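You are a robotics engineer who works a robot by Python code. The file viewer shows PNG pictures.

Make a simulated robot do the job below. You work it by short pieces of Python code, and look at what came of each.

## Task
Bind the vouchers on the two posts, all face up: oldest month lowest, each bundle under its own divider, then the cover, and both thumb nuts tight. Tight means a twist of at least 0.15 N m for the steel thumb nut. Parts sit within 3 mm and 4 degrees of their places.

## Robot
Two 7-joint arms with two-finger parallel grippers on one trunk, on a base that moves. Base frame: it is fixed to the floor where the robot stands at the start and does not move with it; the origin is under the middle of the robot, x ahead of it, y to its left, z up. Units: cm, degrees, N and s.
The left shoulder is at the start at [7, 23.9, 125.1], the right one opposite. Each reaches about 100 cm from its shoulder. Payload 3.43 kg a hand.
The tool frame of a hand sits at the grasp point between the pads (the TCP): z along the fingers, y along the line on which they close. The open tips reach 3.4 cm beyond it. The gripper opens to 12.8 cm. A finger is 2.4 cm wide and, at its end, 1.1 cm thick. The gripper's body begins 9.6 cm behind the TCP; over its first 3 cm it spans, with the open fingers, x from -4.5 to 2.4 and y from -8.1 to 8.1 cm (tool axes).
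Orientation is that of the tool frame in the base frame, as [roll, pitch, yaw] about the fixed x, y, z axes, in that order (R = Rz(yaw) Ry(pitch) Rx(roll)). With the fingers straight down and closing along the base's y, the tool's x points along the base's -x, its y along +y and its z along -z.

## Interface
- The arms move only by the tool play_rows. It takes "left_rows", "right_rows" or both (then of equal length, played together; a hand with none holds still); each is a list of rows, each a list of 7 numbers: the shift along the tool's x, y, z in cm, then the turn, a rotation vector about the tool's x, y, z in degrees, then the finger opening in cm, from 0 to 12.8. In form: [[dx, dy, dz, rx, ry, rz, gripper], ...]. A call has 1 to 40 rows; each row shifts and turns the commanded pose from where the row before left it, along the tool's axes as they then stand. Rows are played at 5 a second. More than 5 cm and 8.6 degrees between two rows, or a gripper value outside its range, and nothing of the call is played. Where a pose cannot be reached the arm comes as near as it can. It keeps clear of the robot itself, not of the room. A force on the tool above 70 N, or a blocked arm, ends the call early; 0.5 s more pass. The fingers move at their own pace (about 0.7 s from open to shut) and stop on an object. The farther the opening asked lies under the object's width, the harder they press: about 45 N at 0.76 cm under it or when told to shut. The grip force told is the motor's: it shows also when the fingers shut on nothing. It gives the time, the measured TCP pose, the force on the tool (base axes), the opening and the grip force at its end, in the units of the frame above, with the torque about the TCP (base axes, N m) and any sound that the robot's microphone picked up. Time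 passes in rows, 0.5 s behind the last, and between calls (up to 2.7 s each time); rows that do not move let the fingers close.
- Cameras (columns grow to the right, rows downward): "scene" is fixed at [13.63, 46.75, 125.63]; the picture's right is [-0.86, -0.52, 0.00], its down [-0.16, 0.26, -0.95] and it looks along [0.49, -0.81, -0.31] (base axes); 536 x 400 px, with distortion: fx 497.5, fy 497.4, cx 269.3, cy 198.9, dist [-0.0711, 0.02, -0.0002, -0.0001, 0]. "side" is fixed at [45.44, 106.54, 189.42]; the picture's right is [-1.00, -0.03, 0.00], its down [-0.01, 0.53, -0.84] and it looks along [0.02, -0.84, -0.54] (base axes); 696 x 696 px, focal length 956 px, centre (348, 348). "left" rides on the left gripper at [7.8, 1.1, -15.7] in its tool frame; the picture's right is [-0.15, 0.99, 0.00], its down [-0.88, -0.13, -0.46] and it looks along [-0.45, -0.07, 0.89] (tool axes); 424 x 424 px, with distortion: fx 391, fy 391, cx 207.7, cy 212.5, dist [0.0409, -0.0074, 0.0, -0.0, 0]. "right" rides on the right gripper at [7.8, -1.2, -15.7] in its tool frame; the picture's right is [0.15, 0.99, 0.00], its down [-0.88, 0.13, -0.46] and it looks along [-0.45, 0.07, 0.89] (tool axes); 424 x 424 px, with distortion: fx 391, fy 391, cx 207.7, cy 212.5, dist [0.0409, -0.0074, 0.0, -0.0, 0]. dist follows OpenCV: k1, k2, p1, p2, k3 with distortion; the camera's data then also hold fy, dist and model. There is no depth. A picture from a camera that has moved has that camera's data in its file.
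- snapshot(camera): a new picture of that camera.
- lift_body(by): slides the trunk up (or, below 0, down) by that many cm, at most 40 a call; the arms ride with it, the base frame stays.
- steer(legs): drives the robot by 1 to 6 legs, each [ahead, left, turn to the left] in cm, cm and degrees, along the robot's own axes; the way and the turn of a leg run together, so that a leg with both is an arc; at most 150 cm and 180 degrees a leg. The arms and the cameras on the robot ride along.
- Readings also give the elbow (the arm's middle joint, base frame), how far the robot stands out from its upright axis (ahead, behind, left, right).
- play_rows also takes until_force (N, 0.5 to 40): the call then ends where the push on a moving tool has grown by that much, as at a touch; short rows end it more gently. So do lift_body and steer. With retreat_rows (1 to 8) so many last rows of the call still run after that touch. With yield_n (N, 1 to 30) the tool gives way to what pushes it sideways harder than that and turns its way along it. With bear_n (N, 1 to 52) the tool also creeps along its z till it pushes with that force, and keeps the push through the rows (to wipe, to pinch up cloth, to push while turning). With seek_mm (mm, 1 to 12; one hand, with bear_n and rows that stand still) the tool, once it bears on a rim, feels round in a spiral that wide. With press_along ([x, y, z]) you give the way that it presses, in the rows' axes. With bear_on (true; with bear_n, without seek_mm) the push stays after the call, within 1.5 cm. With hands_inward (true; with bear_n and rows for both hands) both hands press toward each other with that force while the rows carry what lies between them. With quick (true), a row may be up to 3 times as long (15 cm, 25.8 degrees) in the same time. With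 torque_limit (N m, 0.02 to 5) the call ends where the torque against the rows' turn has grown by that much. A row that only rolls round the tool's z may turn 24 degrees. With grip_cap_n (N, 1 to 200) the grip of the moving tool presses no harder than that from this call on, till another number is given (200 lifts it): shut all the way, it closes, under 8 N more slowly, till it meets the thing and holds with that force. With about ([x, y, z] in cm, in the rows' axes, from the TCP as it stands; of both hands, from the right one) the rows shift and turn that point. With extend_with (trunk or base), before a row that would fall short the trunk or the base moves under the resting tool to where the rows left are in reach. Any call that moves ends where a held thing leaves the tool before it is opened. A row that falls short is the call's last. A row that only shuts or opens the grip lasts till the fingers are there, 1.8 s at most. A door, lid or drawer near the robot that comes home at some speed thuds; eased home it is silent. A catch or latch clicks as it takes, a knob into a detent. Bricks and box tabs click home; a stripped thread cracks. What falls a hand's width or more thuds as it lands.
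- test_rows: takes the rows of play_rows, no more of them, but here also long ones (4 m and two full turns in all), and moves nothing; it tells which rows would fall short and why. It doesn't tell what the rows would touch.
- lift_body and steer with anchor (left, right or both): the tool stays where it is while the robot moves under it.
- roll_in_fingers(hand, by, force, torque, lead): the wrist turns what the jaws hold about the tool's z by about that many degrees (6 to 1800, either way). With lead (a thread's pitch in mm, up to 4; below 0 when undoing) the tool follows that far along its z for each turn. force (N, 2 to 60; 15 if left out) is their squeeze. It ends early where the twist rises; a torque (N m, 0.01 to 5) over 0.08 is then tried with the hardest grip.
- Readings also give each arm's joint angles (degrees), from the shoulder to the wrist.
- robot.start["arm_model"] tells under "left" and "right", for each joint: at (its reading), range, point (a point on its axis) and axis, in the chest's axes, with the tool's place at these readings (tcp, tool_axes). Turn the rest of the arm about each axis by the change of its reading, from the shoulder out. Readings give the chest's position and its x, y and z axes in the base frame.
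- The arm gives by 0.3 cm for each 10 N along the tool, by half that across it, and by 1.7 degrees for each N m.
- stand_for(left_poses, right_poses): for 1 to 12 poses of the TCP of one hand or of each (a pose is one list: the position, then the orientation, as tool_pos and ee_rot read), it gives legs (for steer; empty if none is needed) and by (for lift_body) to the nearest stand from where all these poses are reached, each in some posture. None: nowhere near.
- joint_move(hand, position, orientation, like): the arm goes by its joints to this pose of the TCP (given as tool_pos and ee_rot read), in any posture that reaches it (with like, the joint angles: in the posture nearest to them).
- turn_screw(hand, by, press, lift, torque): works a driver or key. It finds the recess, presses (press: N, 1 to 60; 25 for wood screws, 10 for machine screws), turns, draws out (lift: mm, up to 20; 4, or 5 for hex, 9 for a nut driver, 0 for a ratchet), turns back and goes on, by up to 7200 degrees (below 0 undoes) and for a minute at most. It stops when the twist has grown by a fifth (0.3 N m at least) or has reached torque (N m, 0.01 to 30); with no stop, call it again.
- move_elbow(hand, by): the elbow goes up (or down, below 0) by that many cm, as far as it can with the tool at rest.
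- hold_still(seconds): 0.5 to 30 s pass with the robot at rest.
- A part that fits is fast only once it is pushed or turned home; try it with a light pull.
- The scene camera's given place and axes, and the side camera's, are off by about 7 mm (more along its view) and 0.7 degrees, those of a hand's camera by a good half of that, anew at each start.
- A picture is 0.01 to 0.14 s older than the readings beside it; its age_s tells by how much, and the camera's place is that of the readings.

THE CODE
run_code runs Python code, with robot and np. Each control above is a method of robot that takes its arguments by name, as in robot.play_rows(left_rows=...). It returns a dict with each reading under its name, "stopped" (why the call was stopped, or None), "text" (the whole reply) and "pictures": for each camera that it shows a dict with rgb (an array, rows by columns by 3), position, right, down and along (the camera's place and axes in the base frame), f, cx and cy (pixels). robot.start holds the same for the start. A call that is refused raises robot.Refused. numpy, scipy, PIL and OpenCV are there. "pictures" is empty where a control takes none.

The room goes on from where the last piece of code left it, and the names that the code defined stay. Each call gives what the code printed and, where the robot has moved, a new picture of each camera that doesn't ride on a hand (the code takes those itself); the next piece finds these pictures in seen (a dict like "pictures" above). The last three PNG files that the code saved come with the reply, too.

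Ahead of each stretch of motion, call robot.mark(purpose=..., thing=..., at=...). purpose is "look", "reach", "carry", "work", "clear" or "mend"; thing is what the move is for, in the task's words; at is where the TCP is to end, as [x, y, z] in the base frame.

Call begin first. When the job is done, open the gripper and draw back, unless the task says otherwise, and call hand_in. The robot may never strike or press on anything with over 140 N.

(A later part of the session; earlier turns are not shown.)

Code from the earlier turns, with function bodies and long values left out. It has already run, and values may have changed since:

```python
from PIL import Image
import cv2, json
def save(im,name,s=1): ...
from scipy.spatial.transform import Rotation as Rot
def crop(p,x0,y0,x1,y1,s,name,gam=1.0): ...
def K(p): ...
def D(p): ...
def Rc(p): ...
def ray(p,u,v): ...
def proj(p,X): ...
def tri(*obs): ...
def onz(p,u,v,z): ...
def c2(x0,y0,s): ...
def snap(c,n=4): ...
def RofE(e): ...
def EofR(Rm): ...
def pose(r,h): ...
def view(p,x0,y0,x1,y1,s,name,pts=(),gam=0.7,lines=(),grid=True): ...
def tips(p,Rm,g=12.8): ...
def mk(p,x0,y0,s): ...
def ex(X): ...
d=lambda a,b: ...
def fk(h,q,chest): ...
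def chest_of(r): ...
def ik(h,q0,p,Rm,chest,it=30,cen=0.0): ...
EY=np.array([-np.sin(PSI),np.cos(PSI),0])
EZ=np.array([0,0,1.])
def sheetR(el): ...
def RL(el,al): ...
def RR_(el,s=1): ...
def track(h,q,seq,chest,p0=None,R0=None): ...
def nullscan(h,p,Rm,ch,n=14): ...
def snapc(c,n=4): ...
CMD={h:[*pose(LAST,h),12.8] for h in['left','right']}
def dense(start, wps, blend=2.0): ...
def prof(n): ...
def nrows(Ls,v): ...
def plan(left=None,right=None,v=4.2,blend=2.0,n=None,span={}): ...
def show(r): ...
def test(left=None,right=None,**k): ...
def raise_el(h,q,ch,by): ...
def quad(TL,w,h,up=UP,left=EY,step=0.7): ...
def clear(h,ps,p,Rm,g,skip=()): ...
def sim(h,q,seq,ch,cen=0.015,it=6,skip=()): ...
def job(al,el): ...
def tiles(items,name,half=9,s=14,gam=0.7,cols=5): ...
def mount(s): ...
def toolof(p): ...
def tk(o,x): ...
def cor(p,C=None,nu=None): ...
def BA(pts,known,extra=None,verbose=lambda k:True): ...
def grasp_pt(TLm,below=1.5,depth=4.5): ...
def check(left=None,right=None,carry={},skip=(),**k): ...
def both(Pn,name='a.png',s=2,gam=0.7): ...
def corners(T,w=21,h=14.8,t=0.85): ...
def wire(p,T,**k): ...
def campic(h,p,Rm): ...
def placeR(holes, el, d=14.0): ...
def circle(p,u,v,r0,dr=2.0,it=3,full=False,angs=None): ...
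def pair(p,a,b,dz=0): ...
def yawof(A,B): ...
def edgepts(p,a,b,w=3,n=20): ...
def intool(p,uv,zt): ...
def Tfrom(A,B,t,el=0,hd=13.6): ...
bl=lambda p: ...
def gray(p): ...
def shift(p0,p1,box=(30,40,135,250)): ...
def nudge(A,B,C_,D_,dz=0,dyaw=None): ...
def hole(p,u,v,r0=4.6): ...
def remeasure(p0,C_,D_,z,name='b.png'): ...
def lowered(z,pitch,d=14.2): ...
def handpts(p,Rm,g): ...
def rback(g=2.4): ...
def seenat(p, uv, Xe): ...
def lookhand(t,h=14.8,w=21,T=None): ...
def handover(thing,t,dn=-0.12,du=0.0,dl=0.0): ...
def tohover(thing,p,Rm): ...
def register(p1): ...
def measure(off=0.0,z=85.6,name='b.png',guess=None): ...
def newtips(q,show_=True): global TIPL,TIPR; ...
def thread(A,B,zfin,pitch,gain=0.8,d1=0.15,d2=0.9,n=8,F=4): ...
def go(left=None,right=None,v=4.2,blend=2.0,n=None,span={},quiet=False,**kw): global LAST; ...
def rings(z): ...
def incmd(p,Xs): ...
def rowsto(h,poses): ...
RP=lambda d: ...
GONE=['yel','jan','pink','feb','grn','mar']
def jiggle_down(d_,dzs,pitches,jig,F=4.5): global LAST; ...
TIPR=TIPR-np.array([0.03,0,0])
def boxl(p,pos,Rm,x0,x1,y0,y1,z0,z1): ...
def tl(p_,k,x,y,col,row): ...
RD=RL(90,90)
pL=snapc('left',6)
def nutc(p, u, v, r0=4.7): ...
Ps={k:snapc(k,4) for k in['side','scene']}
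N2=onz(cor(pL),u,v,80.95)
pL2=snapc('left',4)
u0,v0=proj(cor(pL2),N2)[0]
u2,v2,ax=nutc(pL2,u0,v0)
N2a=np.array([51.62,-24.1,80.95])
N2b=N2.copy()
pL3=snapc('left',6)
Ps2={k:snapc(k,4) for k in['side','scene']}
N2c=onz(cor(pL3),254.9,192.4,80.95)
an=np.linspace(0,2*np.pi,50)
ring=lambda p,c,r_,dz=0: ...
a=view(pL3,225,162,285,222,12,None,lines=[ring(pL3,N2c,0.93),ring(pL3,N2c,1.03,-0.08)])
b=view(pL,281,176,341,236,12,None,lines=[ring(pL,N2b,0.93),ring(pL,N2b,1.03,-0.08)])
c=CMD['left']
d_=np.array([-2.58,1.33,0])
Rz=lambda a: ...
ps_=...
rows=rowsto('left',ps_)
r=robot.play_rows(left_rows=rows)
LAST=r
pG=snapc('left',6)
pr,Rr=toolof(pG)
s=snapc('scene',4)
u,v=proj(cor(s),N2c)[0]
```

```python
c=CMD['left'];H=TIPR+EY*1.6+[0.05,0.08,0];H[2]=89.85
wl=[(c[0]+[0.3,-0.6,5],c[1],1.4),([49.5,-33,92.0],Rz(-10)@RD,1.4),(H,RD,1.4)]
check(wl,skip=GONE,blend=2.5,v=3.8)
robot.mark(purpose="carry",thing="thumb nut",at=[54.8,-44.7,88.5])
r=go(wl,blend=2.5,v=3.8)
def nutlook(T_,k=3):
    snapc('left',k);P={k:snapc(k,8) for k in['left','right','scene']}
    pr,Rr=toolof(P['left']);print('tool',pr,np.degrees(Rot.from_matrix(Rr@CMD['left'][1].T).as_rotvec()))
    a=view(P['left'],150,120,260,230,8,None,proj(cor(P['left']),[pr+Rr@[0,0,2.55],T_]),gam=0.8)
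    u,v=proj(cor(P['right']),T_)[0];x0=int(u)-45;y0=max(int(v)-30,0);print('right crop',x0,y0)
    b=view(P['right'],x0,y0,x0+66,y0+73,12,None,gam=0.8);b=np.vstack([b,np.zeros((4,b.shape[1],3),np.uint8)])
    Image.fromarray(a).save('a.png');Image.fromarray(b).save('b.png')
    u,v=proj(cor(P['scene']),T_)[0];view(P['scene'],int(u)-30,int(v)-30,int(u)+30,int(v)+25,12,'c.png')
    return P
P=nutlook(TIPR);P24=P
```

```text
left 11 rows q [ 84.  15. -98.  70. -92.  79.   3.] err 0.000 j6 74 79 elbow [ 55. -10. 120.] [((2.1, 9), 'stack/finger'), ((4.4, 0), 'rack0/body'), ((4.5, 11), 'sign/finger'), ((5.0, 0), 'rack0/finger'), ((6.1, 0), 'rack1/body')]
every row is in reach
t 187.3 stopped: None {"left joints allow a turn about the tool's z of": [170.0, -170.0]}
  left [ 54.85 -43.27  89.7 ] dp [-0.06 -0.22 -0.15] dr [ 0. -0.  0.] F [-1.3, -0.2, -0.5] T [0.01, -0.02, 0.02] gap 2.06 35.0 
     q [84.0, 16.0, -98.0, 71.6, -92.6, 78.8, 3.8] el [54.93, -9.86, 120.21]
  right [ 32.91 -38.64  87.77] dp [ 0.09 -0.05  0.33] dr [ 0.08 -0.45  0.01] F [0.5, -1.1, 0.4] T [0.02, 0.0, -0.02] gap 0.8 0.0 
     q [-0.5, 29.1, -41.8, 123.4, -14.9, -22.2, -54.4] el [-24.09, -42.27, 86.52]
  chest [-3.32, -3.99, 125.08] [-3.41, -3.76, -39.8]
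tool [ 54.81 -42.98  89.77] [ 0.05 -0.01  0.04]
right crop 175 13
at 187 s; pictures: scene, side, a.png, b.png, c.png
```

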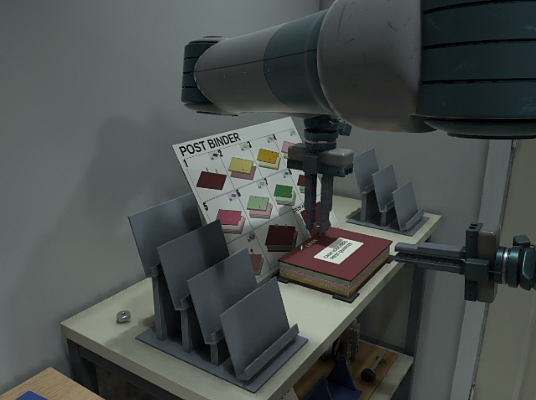

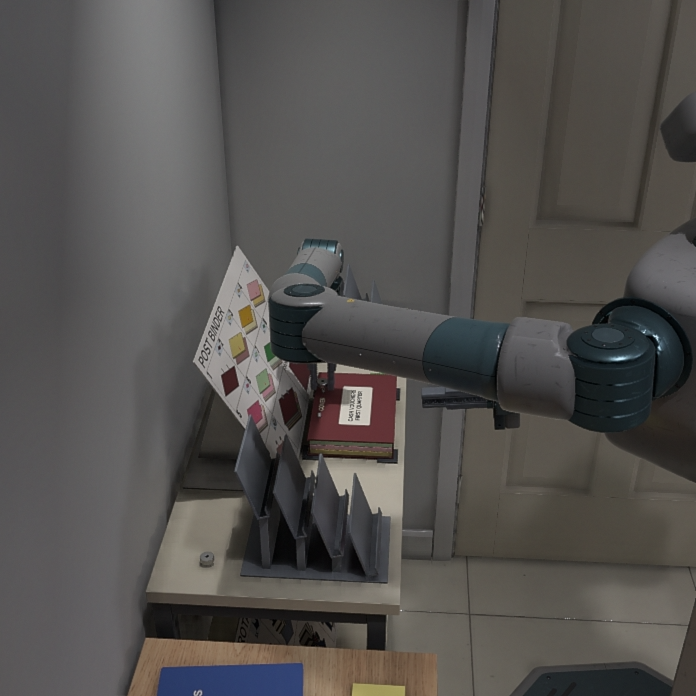

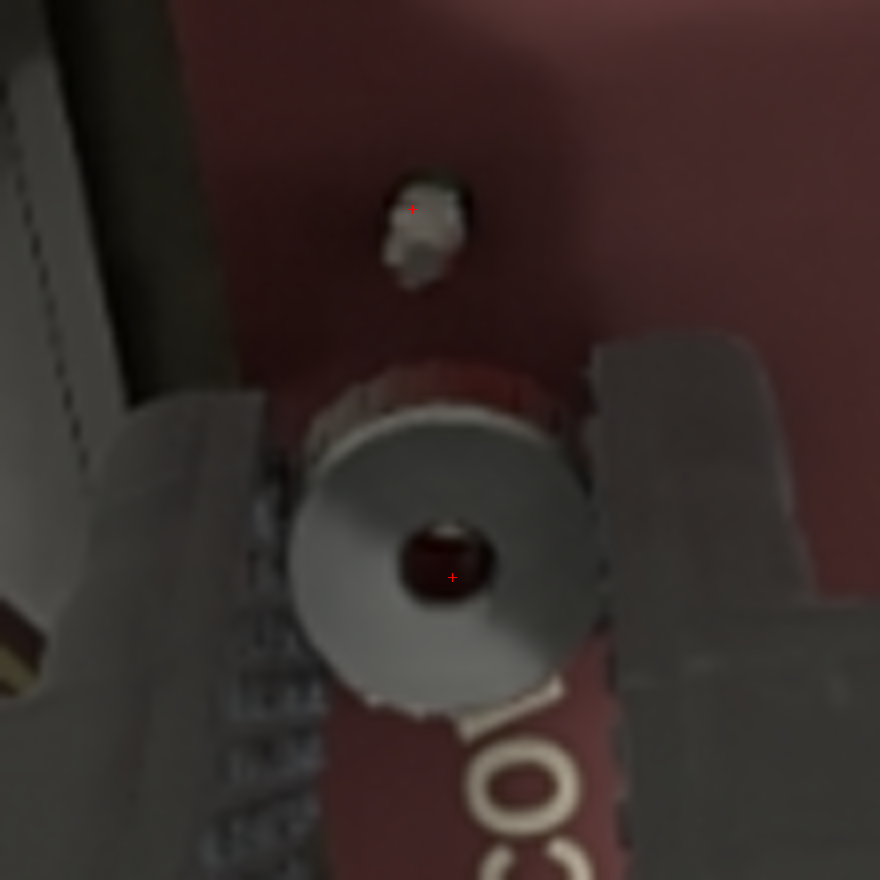

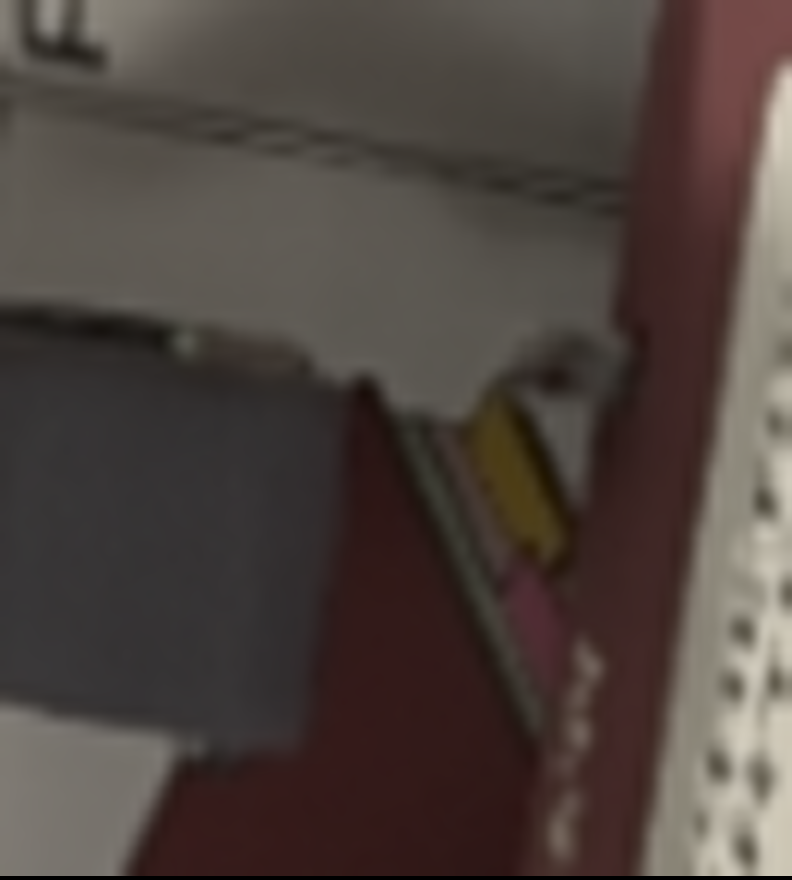

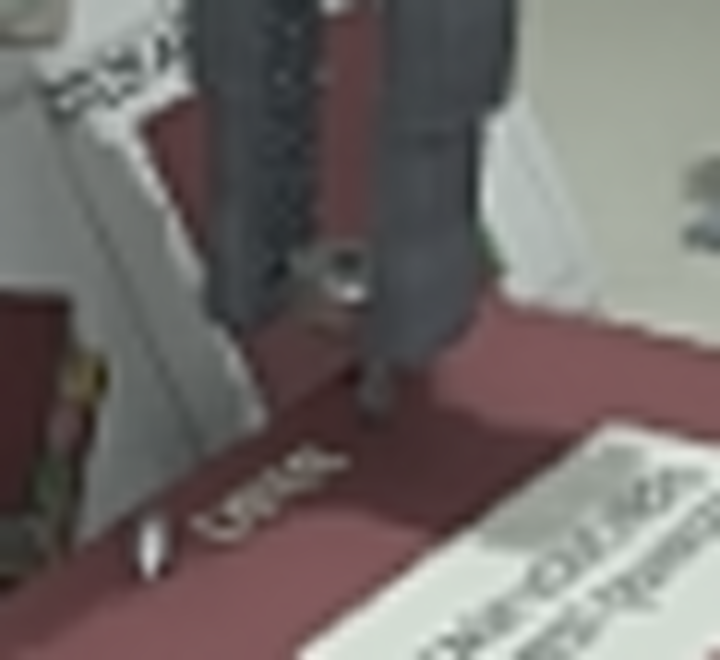

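```python
P={k:snapc(k,12) for k in['left','right']};P24=P
pr,Rr=toolof(P['left']);print(pr)
nu=(150+447.5/8-.5,120+565/8-.5);tp=(150+415/8-.5,120+262/8-.5);bs=(150+428/8-.5,120+212/8-.5)
for zt in(2.45,2.6,2.75): print('nut',intool(P['left'],[nu],zt))
for zt in(4.5,4.7,4.93): print('tip',intool(P['left'],[tp],zt),'base',intool(P['left'],[bs],zt+1.04))
def model(p,pr,Rr,g_,nut,tip,zt=2.55):
    L=[]
    for s in(1,-1):
        L+=boxl(p,pr,Rr,-1.2,1.2,s*g_/2,s*(g_/2+1.1),-0.9,3.4)
    W=lambda a:proj(cor(p),pr+np.array(a)@Rr.T)
    for dz,rad in((0,1.12),(0.9,1.12)): L.append(W(np.array([nut[0]+rad*np.cos(an),nut[1]+rad*np.sin(an),nut[2]+dz+0*an]).T))
    if tip is not None: L.append(W([[tip[0]-.25,tip[1],tip[2]+1.04],[tip[0]-.25,tip[1],tip[2]],[tip[0]+.25,tip[1],tip[2]],[tip[0]+.25,tip[1],tip[2]+1.04]]))
    return L
off=np.array([0,-0.35,0.4])
a=view(P['right'],160,13,241,86,11,None,gam=0.55,lines=model(P['right'],pr+off,Rr,2.06,intool(P['left'],[nu],2.55)[0],intool(P['left'],[tp],4.93)[0]));b=view(P['right'],160,13,241,86,11,None,gam=0.55)
Image.fromarray(np.hstack([a,b])).save('a.png')
view(P['left'],185,135,220,165,24,'b.png',[tp,bs],gam=0.55);
```

```text
[ 54.81 -42.98  89.77]
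nut [[ 0.14 -0.01  2.45]]
nut [[ 0.07 -0.03  2.6 ]]
nut [[ 0.01 -0.04  2.75]]
tip [[ 1.51 -0.07  4.5 ]] base [[1.52 0.01 5.54]]
tip [[ 1.45 -0.08  4.7 ]] base [[ 1.46 -0.01  5.74]]
tip [[ 1.37 -0.1   4.93]] base [[ 1.39 -0.02  5.97]]
at 187 s; pictures: a.png, b.png
```

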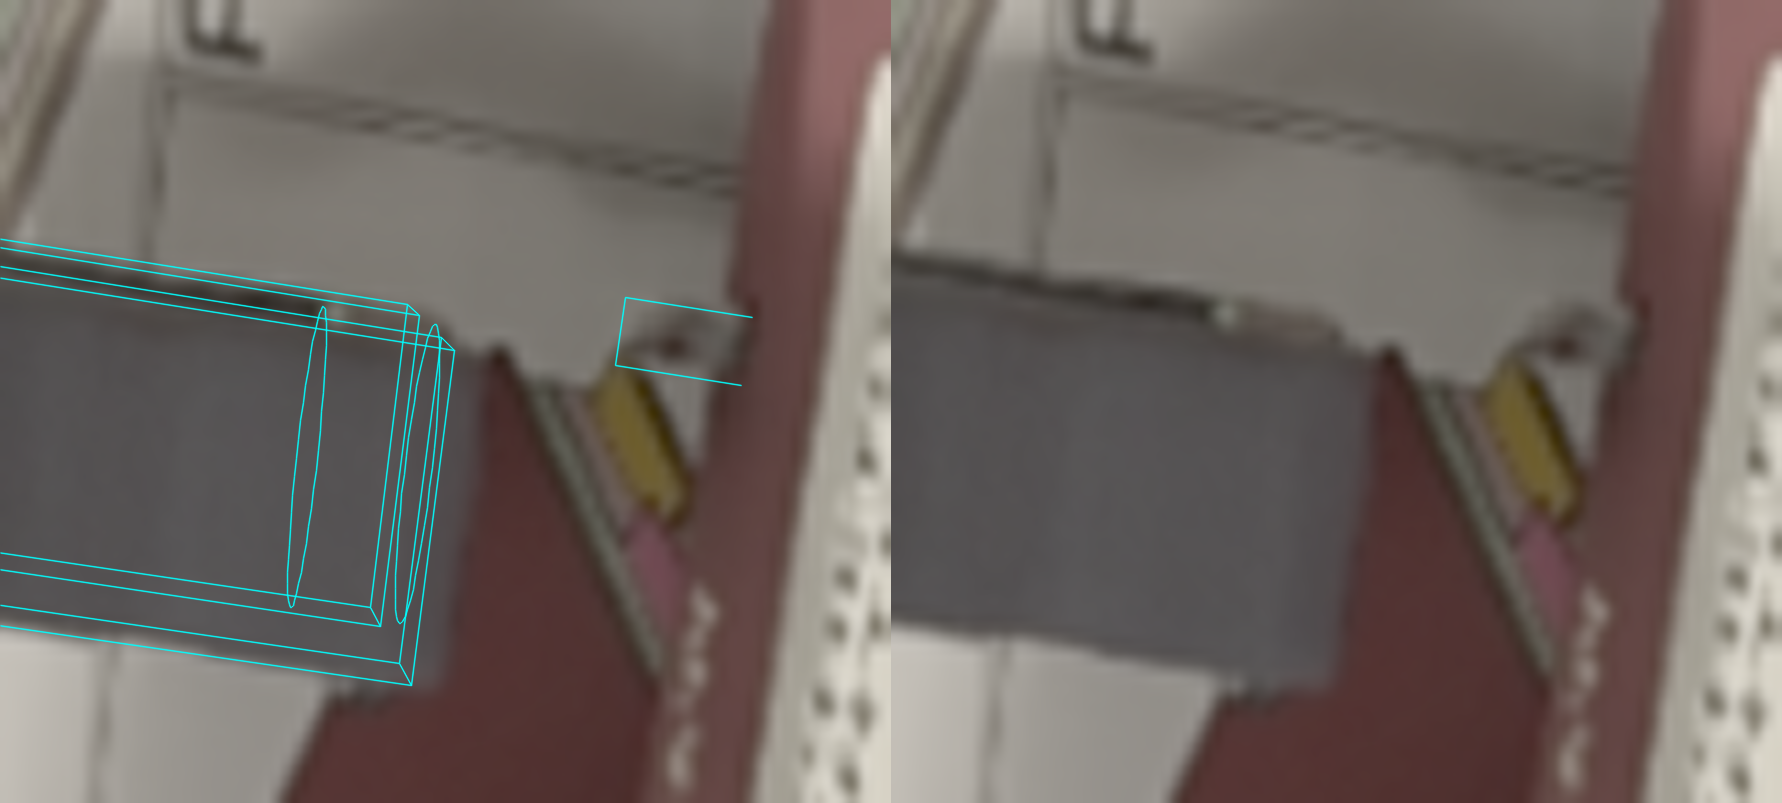

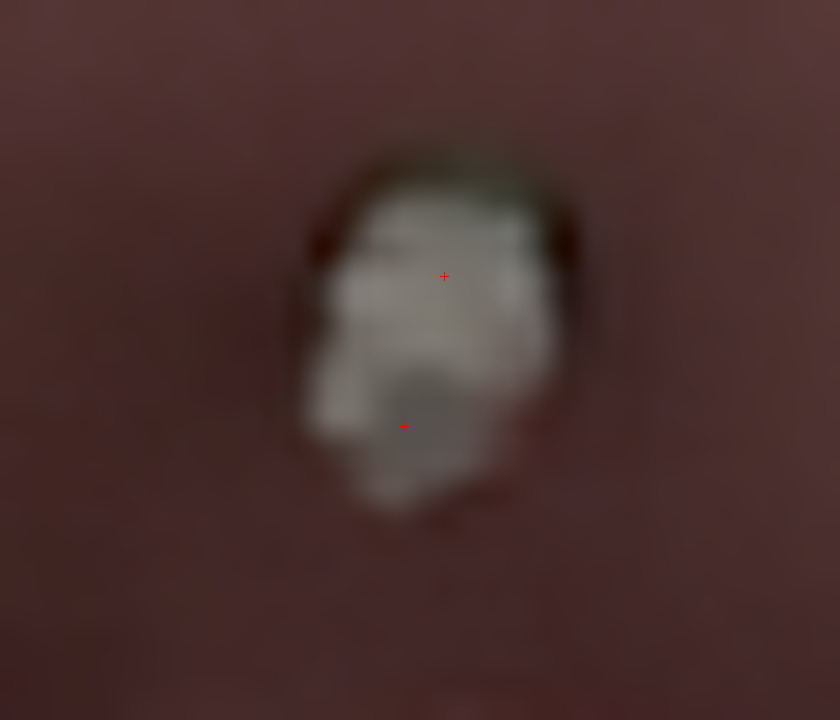

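```python
NT=np.array([0.15,0.0,2.42]);POST=pr+Rr@np.array([1.45,-0.04,4.75]);print(POST)
c=CMD['left']
r=go([(c[0]+RD@[1.30,-0.04,0.55],RD,1.4)],n=4)
P=nutlook(POST);P25=P
pr2,Rr2=toolof(P['left']);print('post in tool',Rr2.T@(POST-pr2),'nut',NT)
```

```text
[ 54.79 -44.43  85.02]
t 188.4 stopped: None {"left joints allow a turn about the tool's z of": [170.0, -170.0]}
  left [ 54.84 -44.42  89.27] dp [-0.06 -0.07 -0.03] dr [ 0.1 -0.  -0. ] F [0.2, 0.2, -1.3] T [0.02, 0.01, -0.02] gap 2.06 35.6 
     q [83.5, 14.1, -98.0, 68.4, -92.6, 78.6, 2.5] el [53.92, -10.81, 119.95]
  right [ 32.91 -38.64  87.78] dp [ 0.09 -0.05  0.34] dr [ 0.08 -0.45  0.01] F [-0.4, 0.1, 0.4] T [0.01, -0.04, -0.01] gap 0.8 0.0 
     q [-0.5, 29.1, -41.8, 123.4, -15.0, -22.3, -54.4] el [-24.09, -42.27, 86.52]
  chest [-3.33, -4.0, 125.08] [-3.41, -3.76, -39.8]
tool [ 54.84 -44.28  89.29] [ 0.04  0.09 -0.02]
right crop 173 16
post in tool [0.16 0.03 4.28] nut [0.15 0.   2.42]
at 188 s; pictures: scene, side, a.png, b.png, c.png
```

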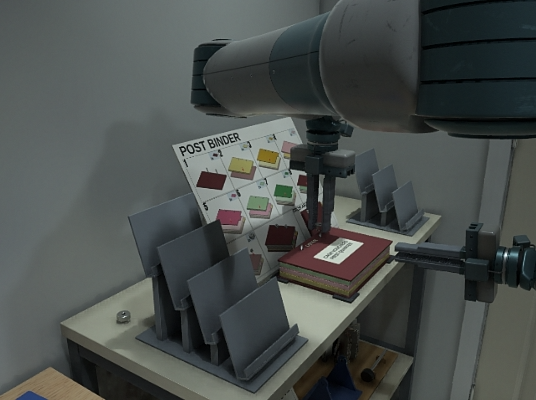

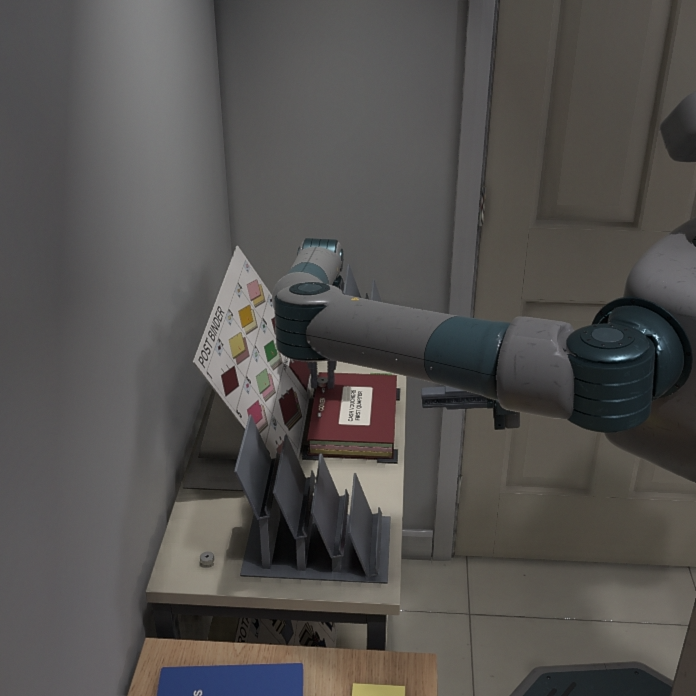

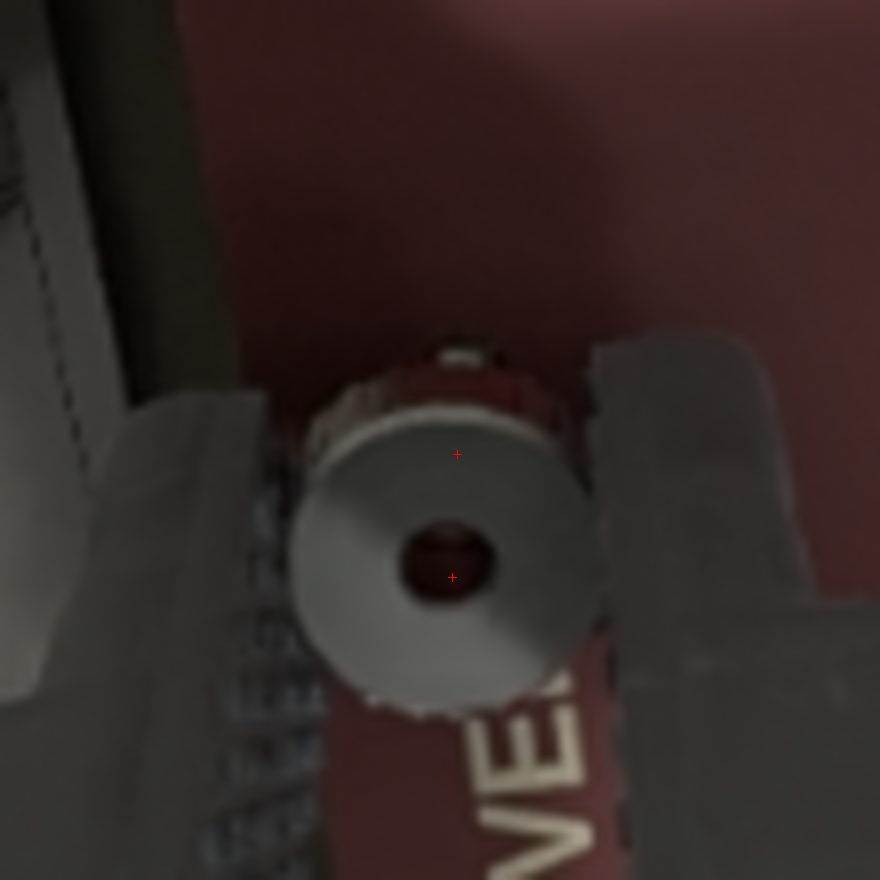

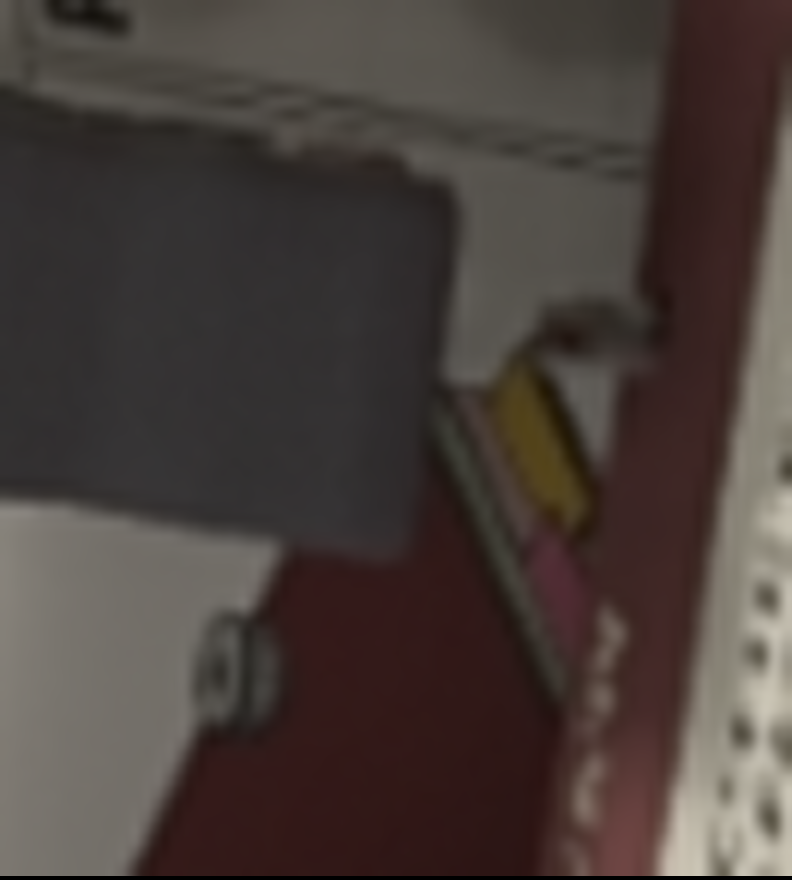

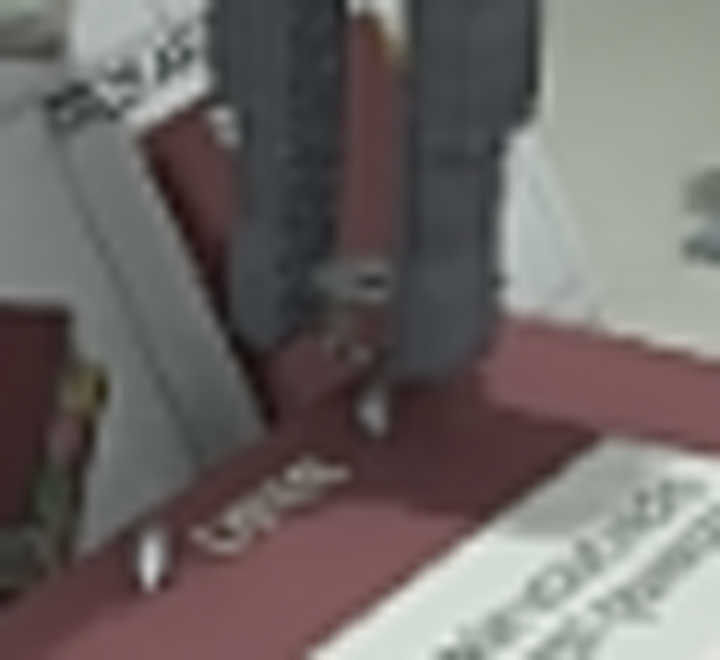

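```python
P={k:snapc(k,12) for k in['left','right']};P25=P
a=view(P24['right'],160,5,241,86,10,None,gam=0.55,lines=model(P24['right'],pr+[0,-0.33,0.2],Rr,2.06,NT,[1.45,-0.04,4.75]))
b=view(P25['right'],160,5,241,86,10,None,gam=0.55,lines=model(P25['right'],pr2+[0,-0.33,0.2],Rr2,2.06,NT,Rr2.T@(POST-pr2)))
Image.fromarray(np.hstack([a,b])).save('a.png')
ims=[]
for p_ in(P24['left'],P25['left']):
    # the cover as seen from above, 40 px a cm
    xs,ys=np.meshgrid(np.arange(57.5,52,-1/60),np.arange(-46,-35,1/60));uv=proj(cor(p_),np.c_[xs.ravel(),ys.ravel(),np.full(xs.size,83.98)]).astype(np.float32)
    im=cv2.remap(np.asarray(p_['rgb'],np.float32),uv[:,0].reshape(xs.shape),uv[:,1].reshape(xs.shape),cv2.INTER_CUBIC);im=(255*(im.clip(0,255)/255)**0.55).astype(np.uint8);im[::30,::4]=(0,255,255);im[::4,::30]=(0,255,255);ims.append(im)
Image.fromarray(np.hstack(ims)).resize((1320,1320)).save('b.png')
```

```text
at 188 s; pictures: a.png, b.png
```

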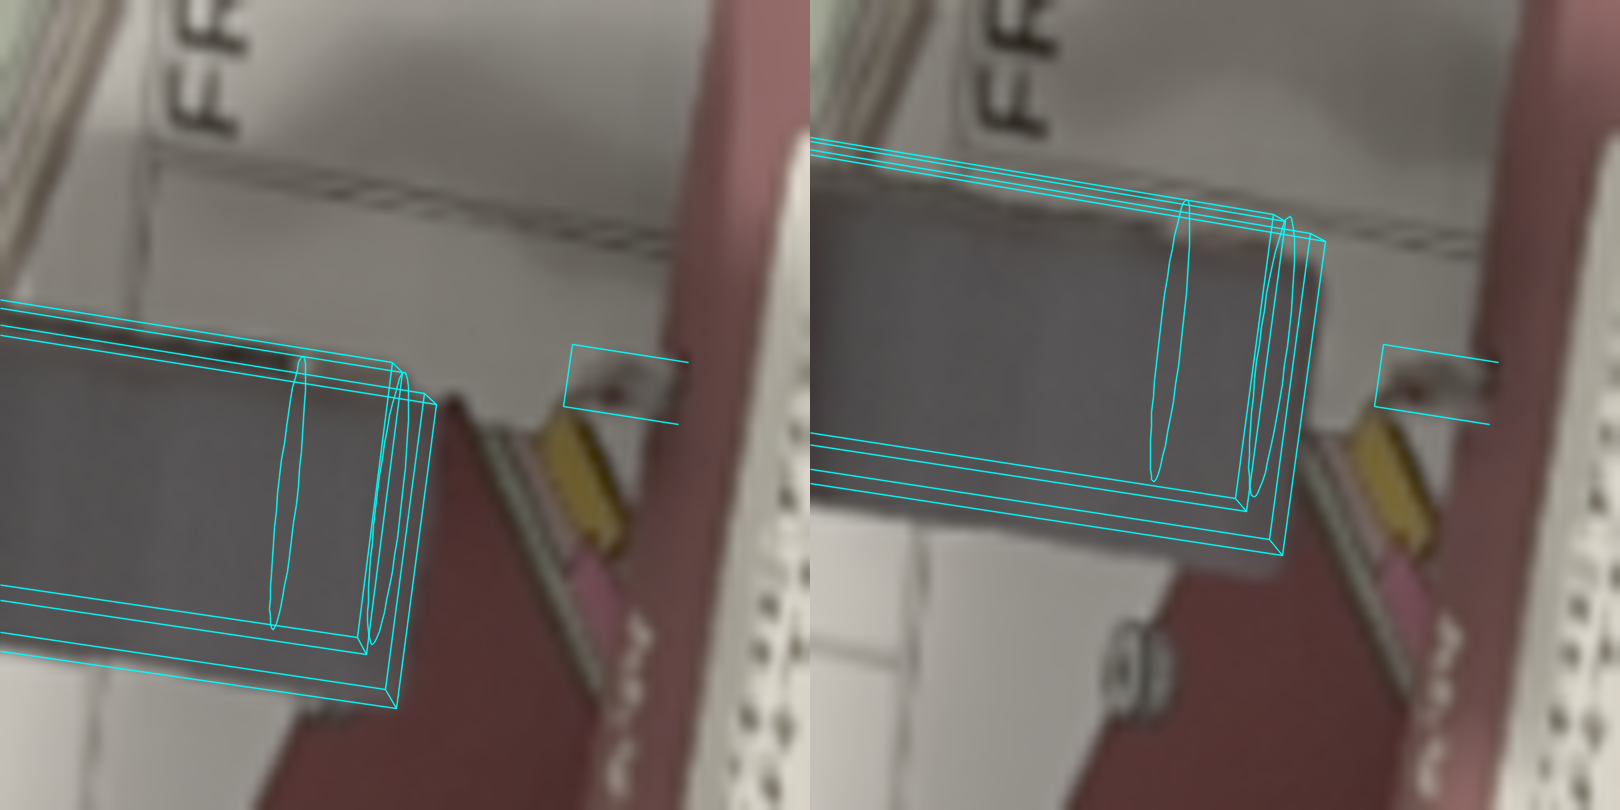

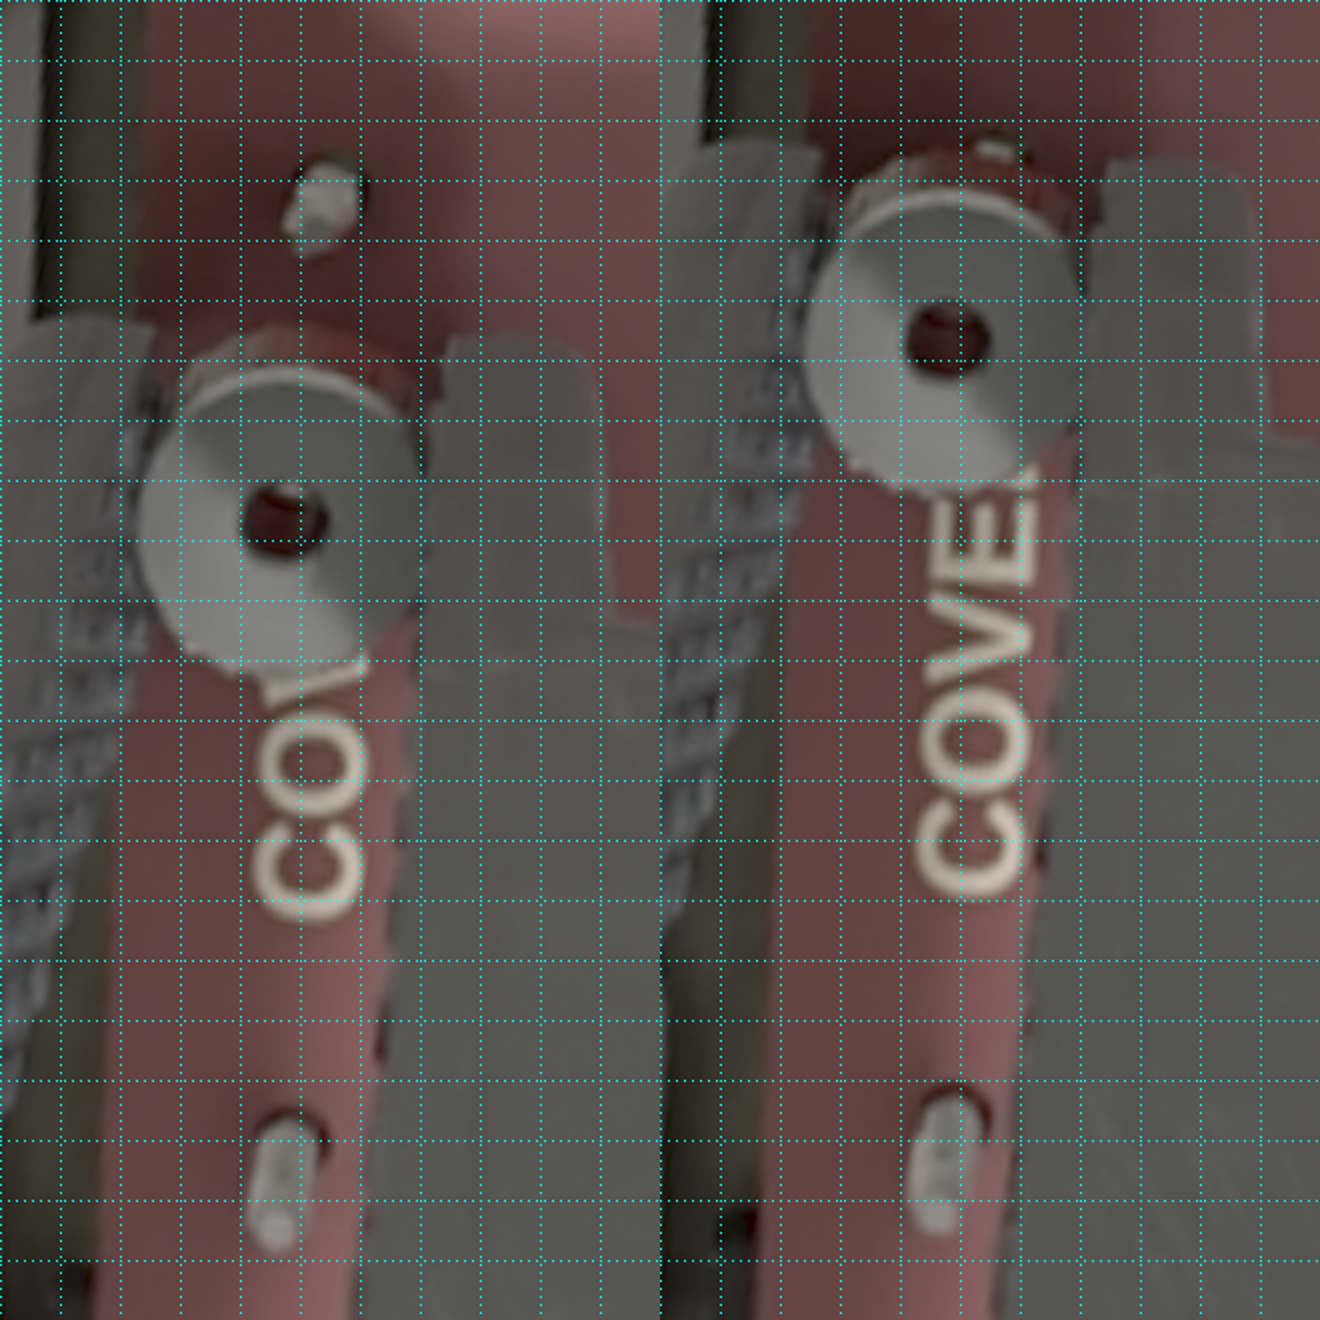

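```python
def steps(h,ps_,**kw):
    global LAST
    r=robot.play_rows(**{h+'_rows':rowsto(h,ps_)},**kw);LAST=r
    if not r['stopped']: CMD[h]=list(ps_[-1])
    else:
        import re;m=re.search(r'row (\d+)',r['stopped']);k=int(m.group(1)) if m else len(ps_);CMD[h]=list(ps_[max(k-2,0)])
    show(r);return r
def ortho(p_,z=83.92,y0=-46,y1=-35):
    xs,ys=np.meshgrid(np.arange(57.5,52,-1/60),np.arange(y0,y1,1/60));uv=proj(cor(p_),np.c_[xs.ravel(),ys.ravel(),np.full(xs.size,z)]).astype(np.float32)
    im=cv2.remap(np.asarray(p_['rgb'],np.float32),uv[:,0].reshape(xs.shape),uv[:,1].reshape(xs.shape),cv2.INTER_CUBIC);im=(255*(im.clip(0,255)/255)**0.55).astype(np.uint8);im[::30,::4]=(0,255,255);im[::4,::30]=(0,255,255);return cv2.resize(im,None,fx=2,fy=2)
c=CMD['left']
r=steps('left',[(c[0]+RD@[0.2,0.05,dz],RD,1.4) for dz in(0.12,0.38,0.6,0.75,0.88,1.0,1.12,1.24,1.36)],until_force=3)
P=nutlook(POST);P26=P
Image.fromarray(np.hstack([ortho(P24['left']),ortho(P26['left'])])).save('c.png')
pr3,Rr3=toolof(P['left']);print('post in tool',Rr3.T@(POST-pr3))
```

```text
t 190.1 stopped: stopped in row 6 (left hand): the force on the tool changed by as much as was asked; the commanded pose now lies on the row's line, as far along as the tool got {"left joints allow a turn about the tool's z of": [170.0, -170.0], 'stopped in row 6 (left hand)': "the force on the tool changed by as much as was asked; the commanded pose now lies on the row's line, as far along as the tool got"}
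  left [ 54.8  -44.55  88.53] dp [-0.04 -0.    0.11] dr [ 0.1 -0.   0.1] F [0.3, 2.2, -0.2] T [0.04, -0.02, 0.02] gap 2.06 35.1 
     q [82.9, 13.5, -98.1, 67.2, -92.8, 78.3, 2.0] el [53.81, -11.25, 119.34]
  right [ 32.92 -38.64  87.77] dp [ 0.1  -0.05  0.33] dr [ 0.08 -0.45  0.01] F [0.2, 0.5, 0.4] T [-0.01, -0.02, 0.01] gap 0.8 0.0 
     q [-0.4, 29.1, -41.8, 123.3, -14.9, -22.2, -54.4] el [-23.73, -42.71, 86.61]
  chest [-3.33, -3.98, 125.08] [-3.41, -3.75, -39.8]
tool [ 54.83 -44.5   88.58] [ 0.13 -0.01  0.11]
right crop 173 16
post in tool [-0.06  0.04  3.56]
at 190 s; pictures: scene, side, a.png, b.png, c.png
```

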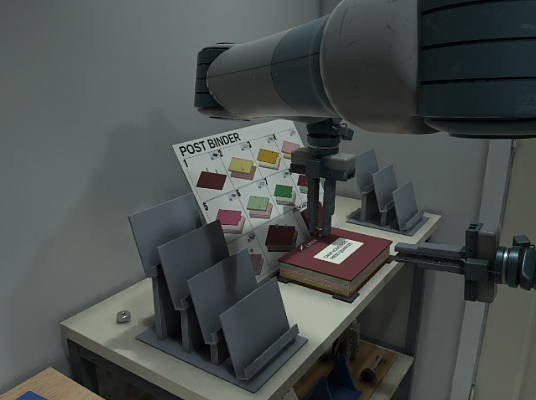

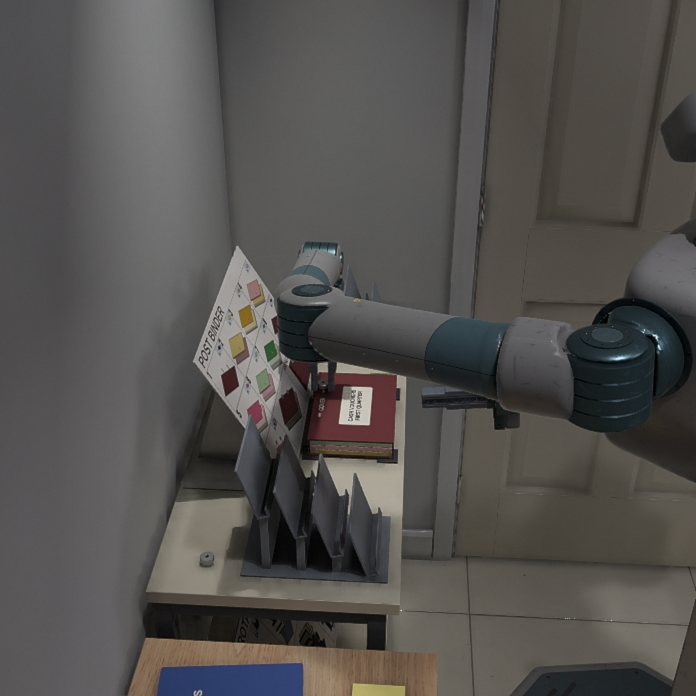

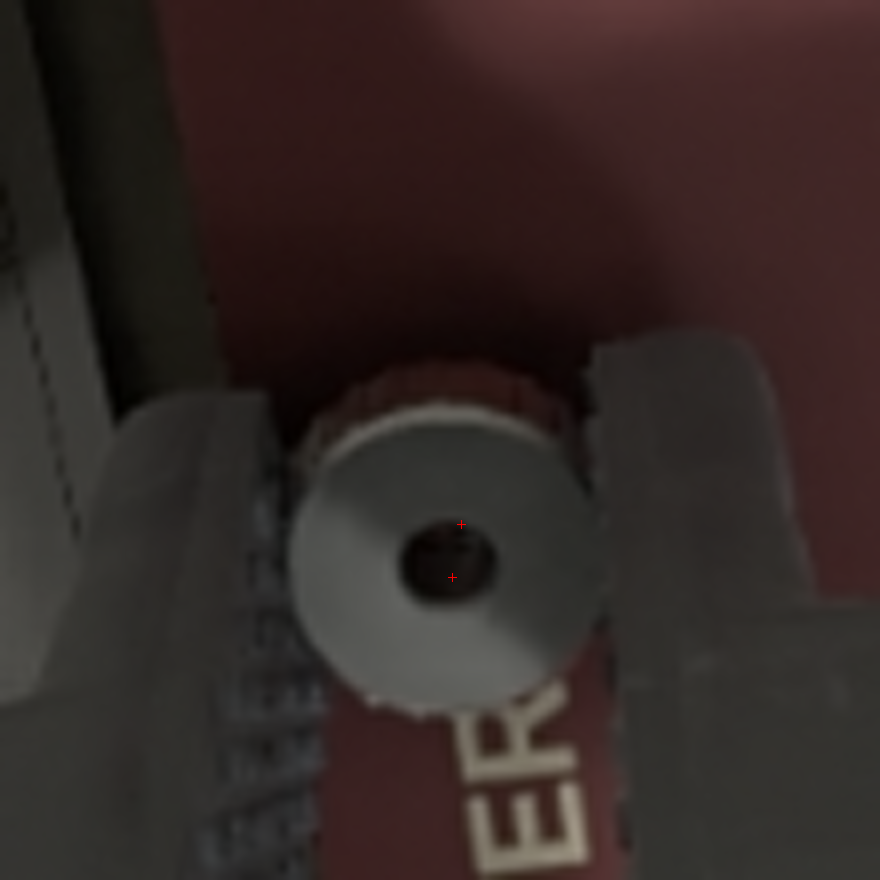

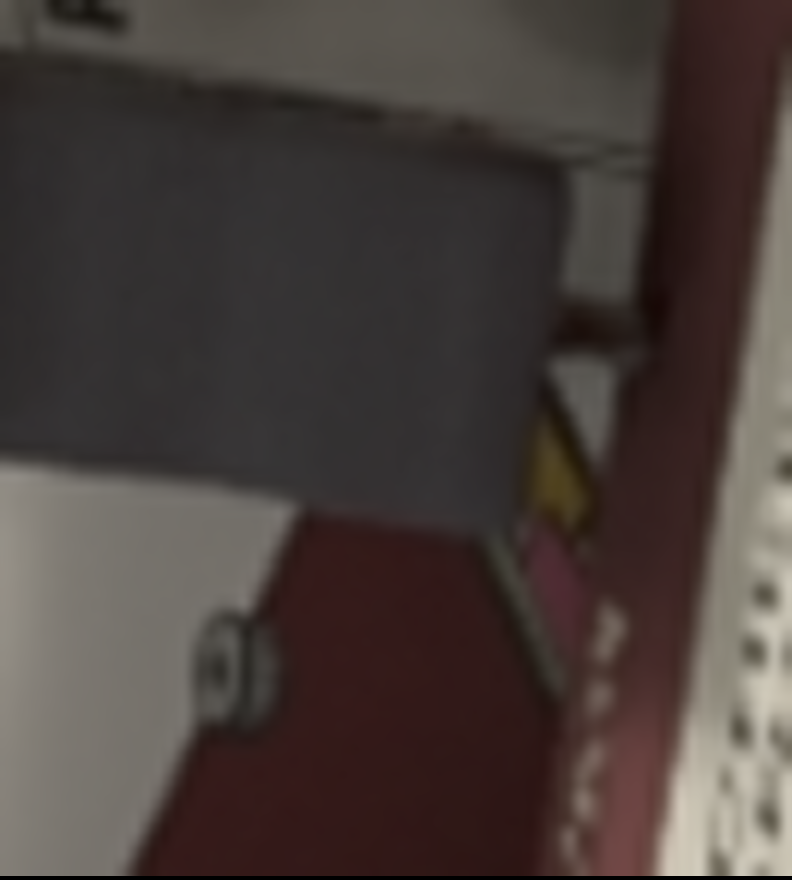

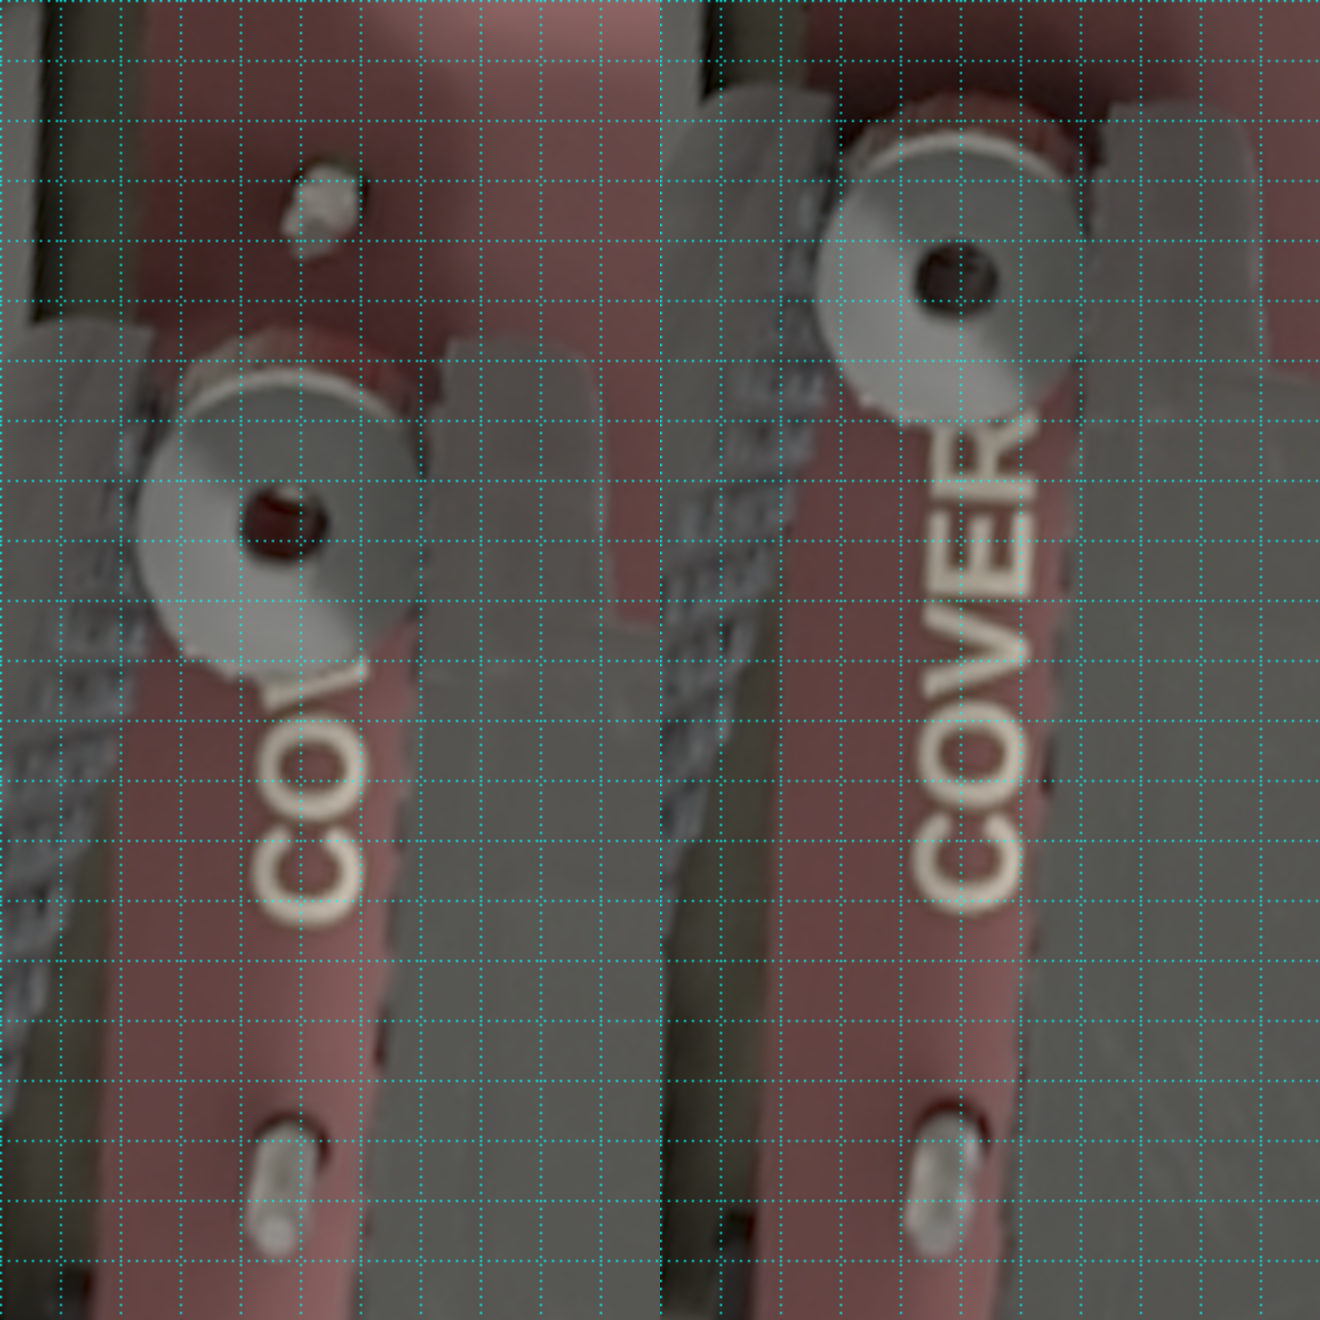

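```python
CMD['left'][0][2]=88.56;c=CMD['left']
r=steps('left',[(c[0]+RD@[dx,0.0,dz],RD,1.4) for dx,dz in((-.07,0.04),(-.1,0.13),(-.1,0.23),(-.1,0.33),(-.1,0.43),(-.1,0.53),(-.1,0.63),(-.1,0.73),(-.1,0.83))],until_force=4)
P=nutlook(POST);P27=P
Image.fromarray(np.hstack([ortho(P24['left']),ortho(P27['left'])])).save('c.png')
pr3,Rr3=toolof(P['left']);print('post in tool',Rr3.T@(POST-pr3))
```

```text
t 192.3 stopped: stopped in row 8 (left hand): the force on the tool changed by as much as was asked; the commanded pose now lies on the row's line, as far along as the tool got {"left joints allow a turn about the tool's z of": [170.0, -170.0], 'stopped in row 8 (left hand)': "the force on the tool changed by as much as was asked; the commanded pose now lies on the row's line, as far along as the tool got"}
  left [ 54.78 -44.53  87.91] dp [-0.07 -0.08 -0.02] dr [0.  0.  0.1] F [-0.4, 0.2, -2.2] T [-0.02, 0.01, -0.02] gap 2.05 35.5 
     q [82.4, 13.7, -98.3, 67.4, -93.2, 77.7, 2.1] el [53.7, -11.08, 119.0]
  right [ 32.92 -38.64  87.76] dp [ 0.1  -0.05  0.32] dr [ 0.08 -0.45  0.01] F [0.4, 0.1, -0.2] T [0.01, 0.0, 0.01] gap 0.8 0.1 
     q [-0.5, 29.1, -41.8, 123.4, -14.9, -22.3, -54.4] el [-23.93, -42.47, 86.31]
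  chest [-3.31, -4.0, 125.08] [-3.41, -3.75, -39.8]
tool [ 54.87 -44.41  88.02] [0.03 0.06 0.02]
right crop 172 16
post in tool [0.02 0.07 3.01]
at 192 s; pictures: scene, side, a.png, b.png, c.png
```

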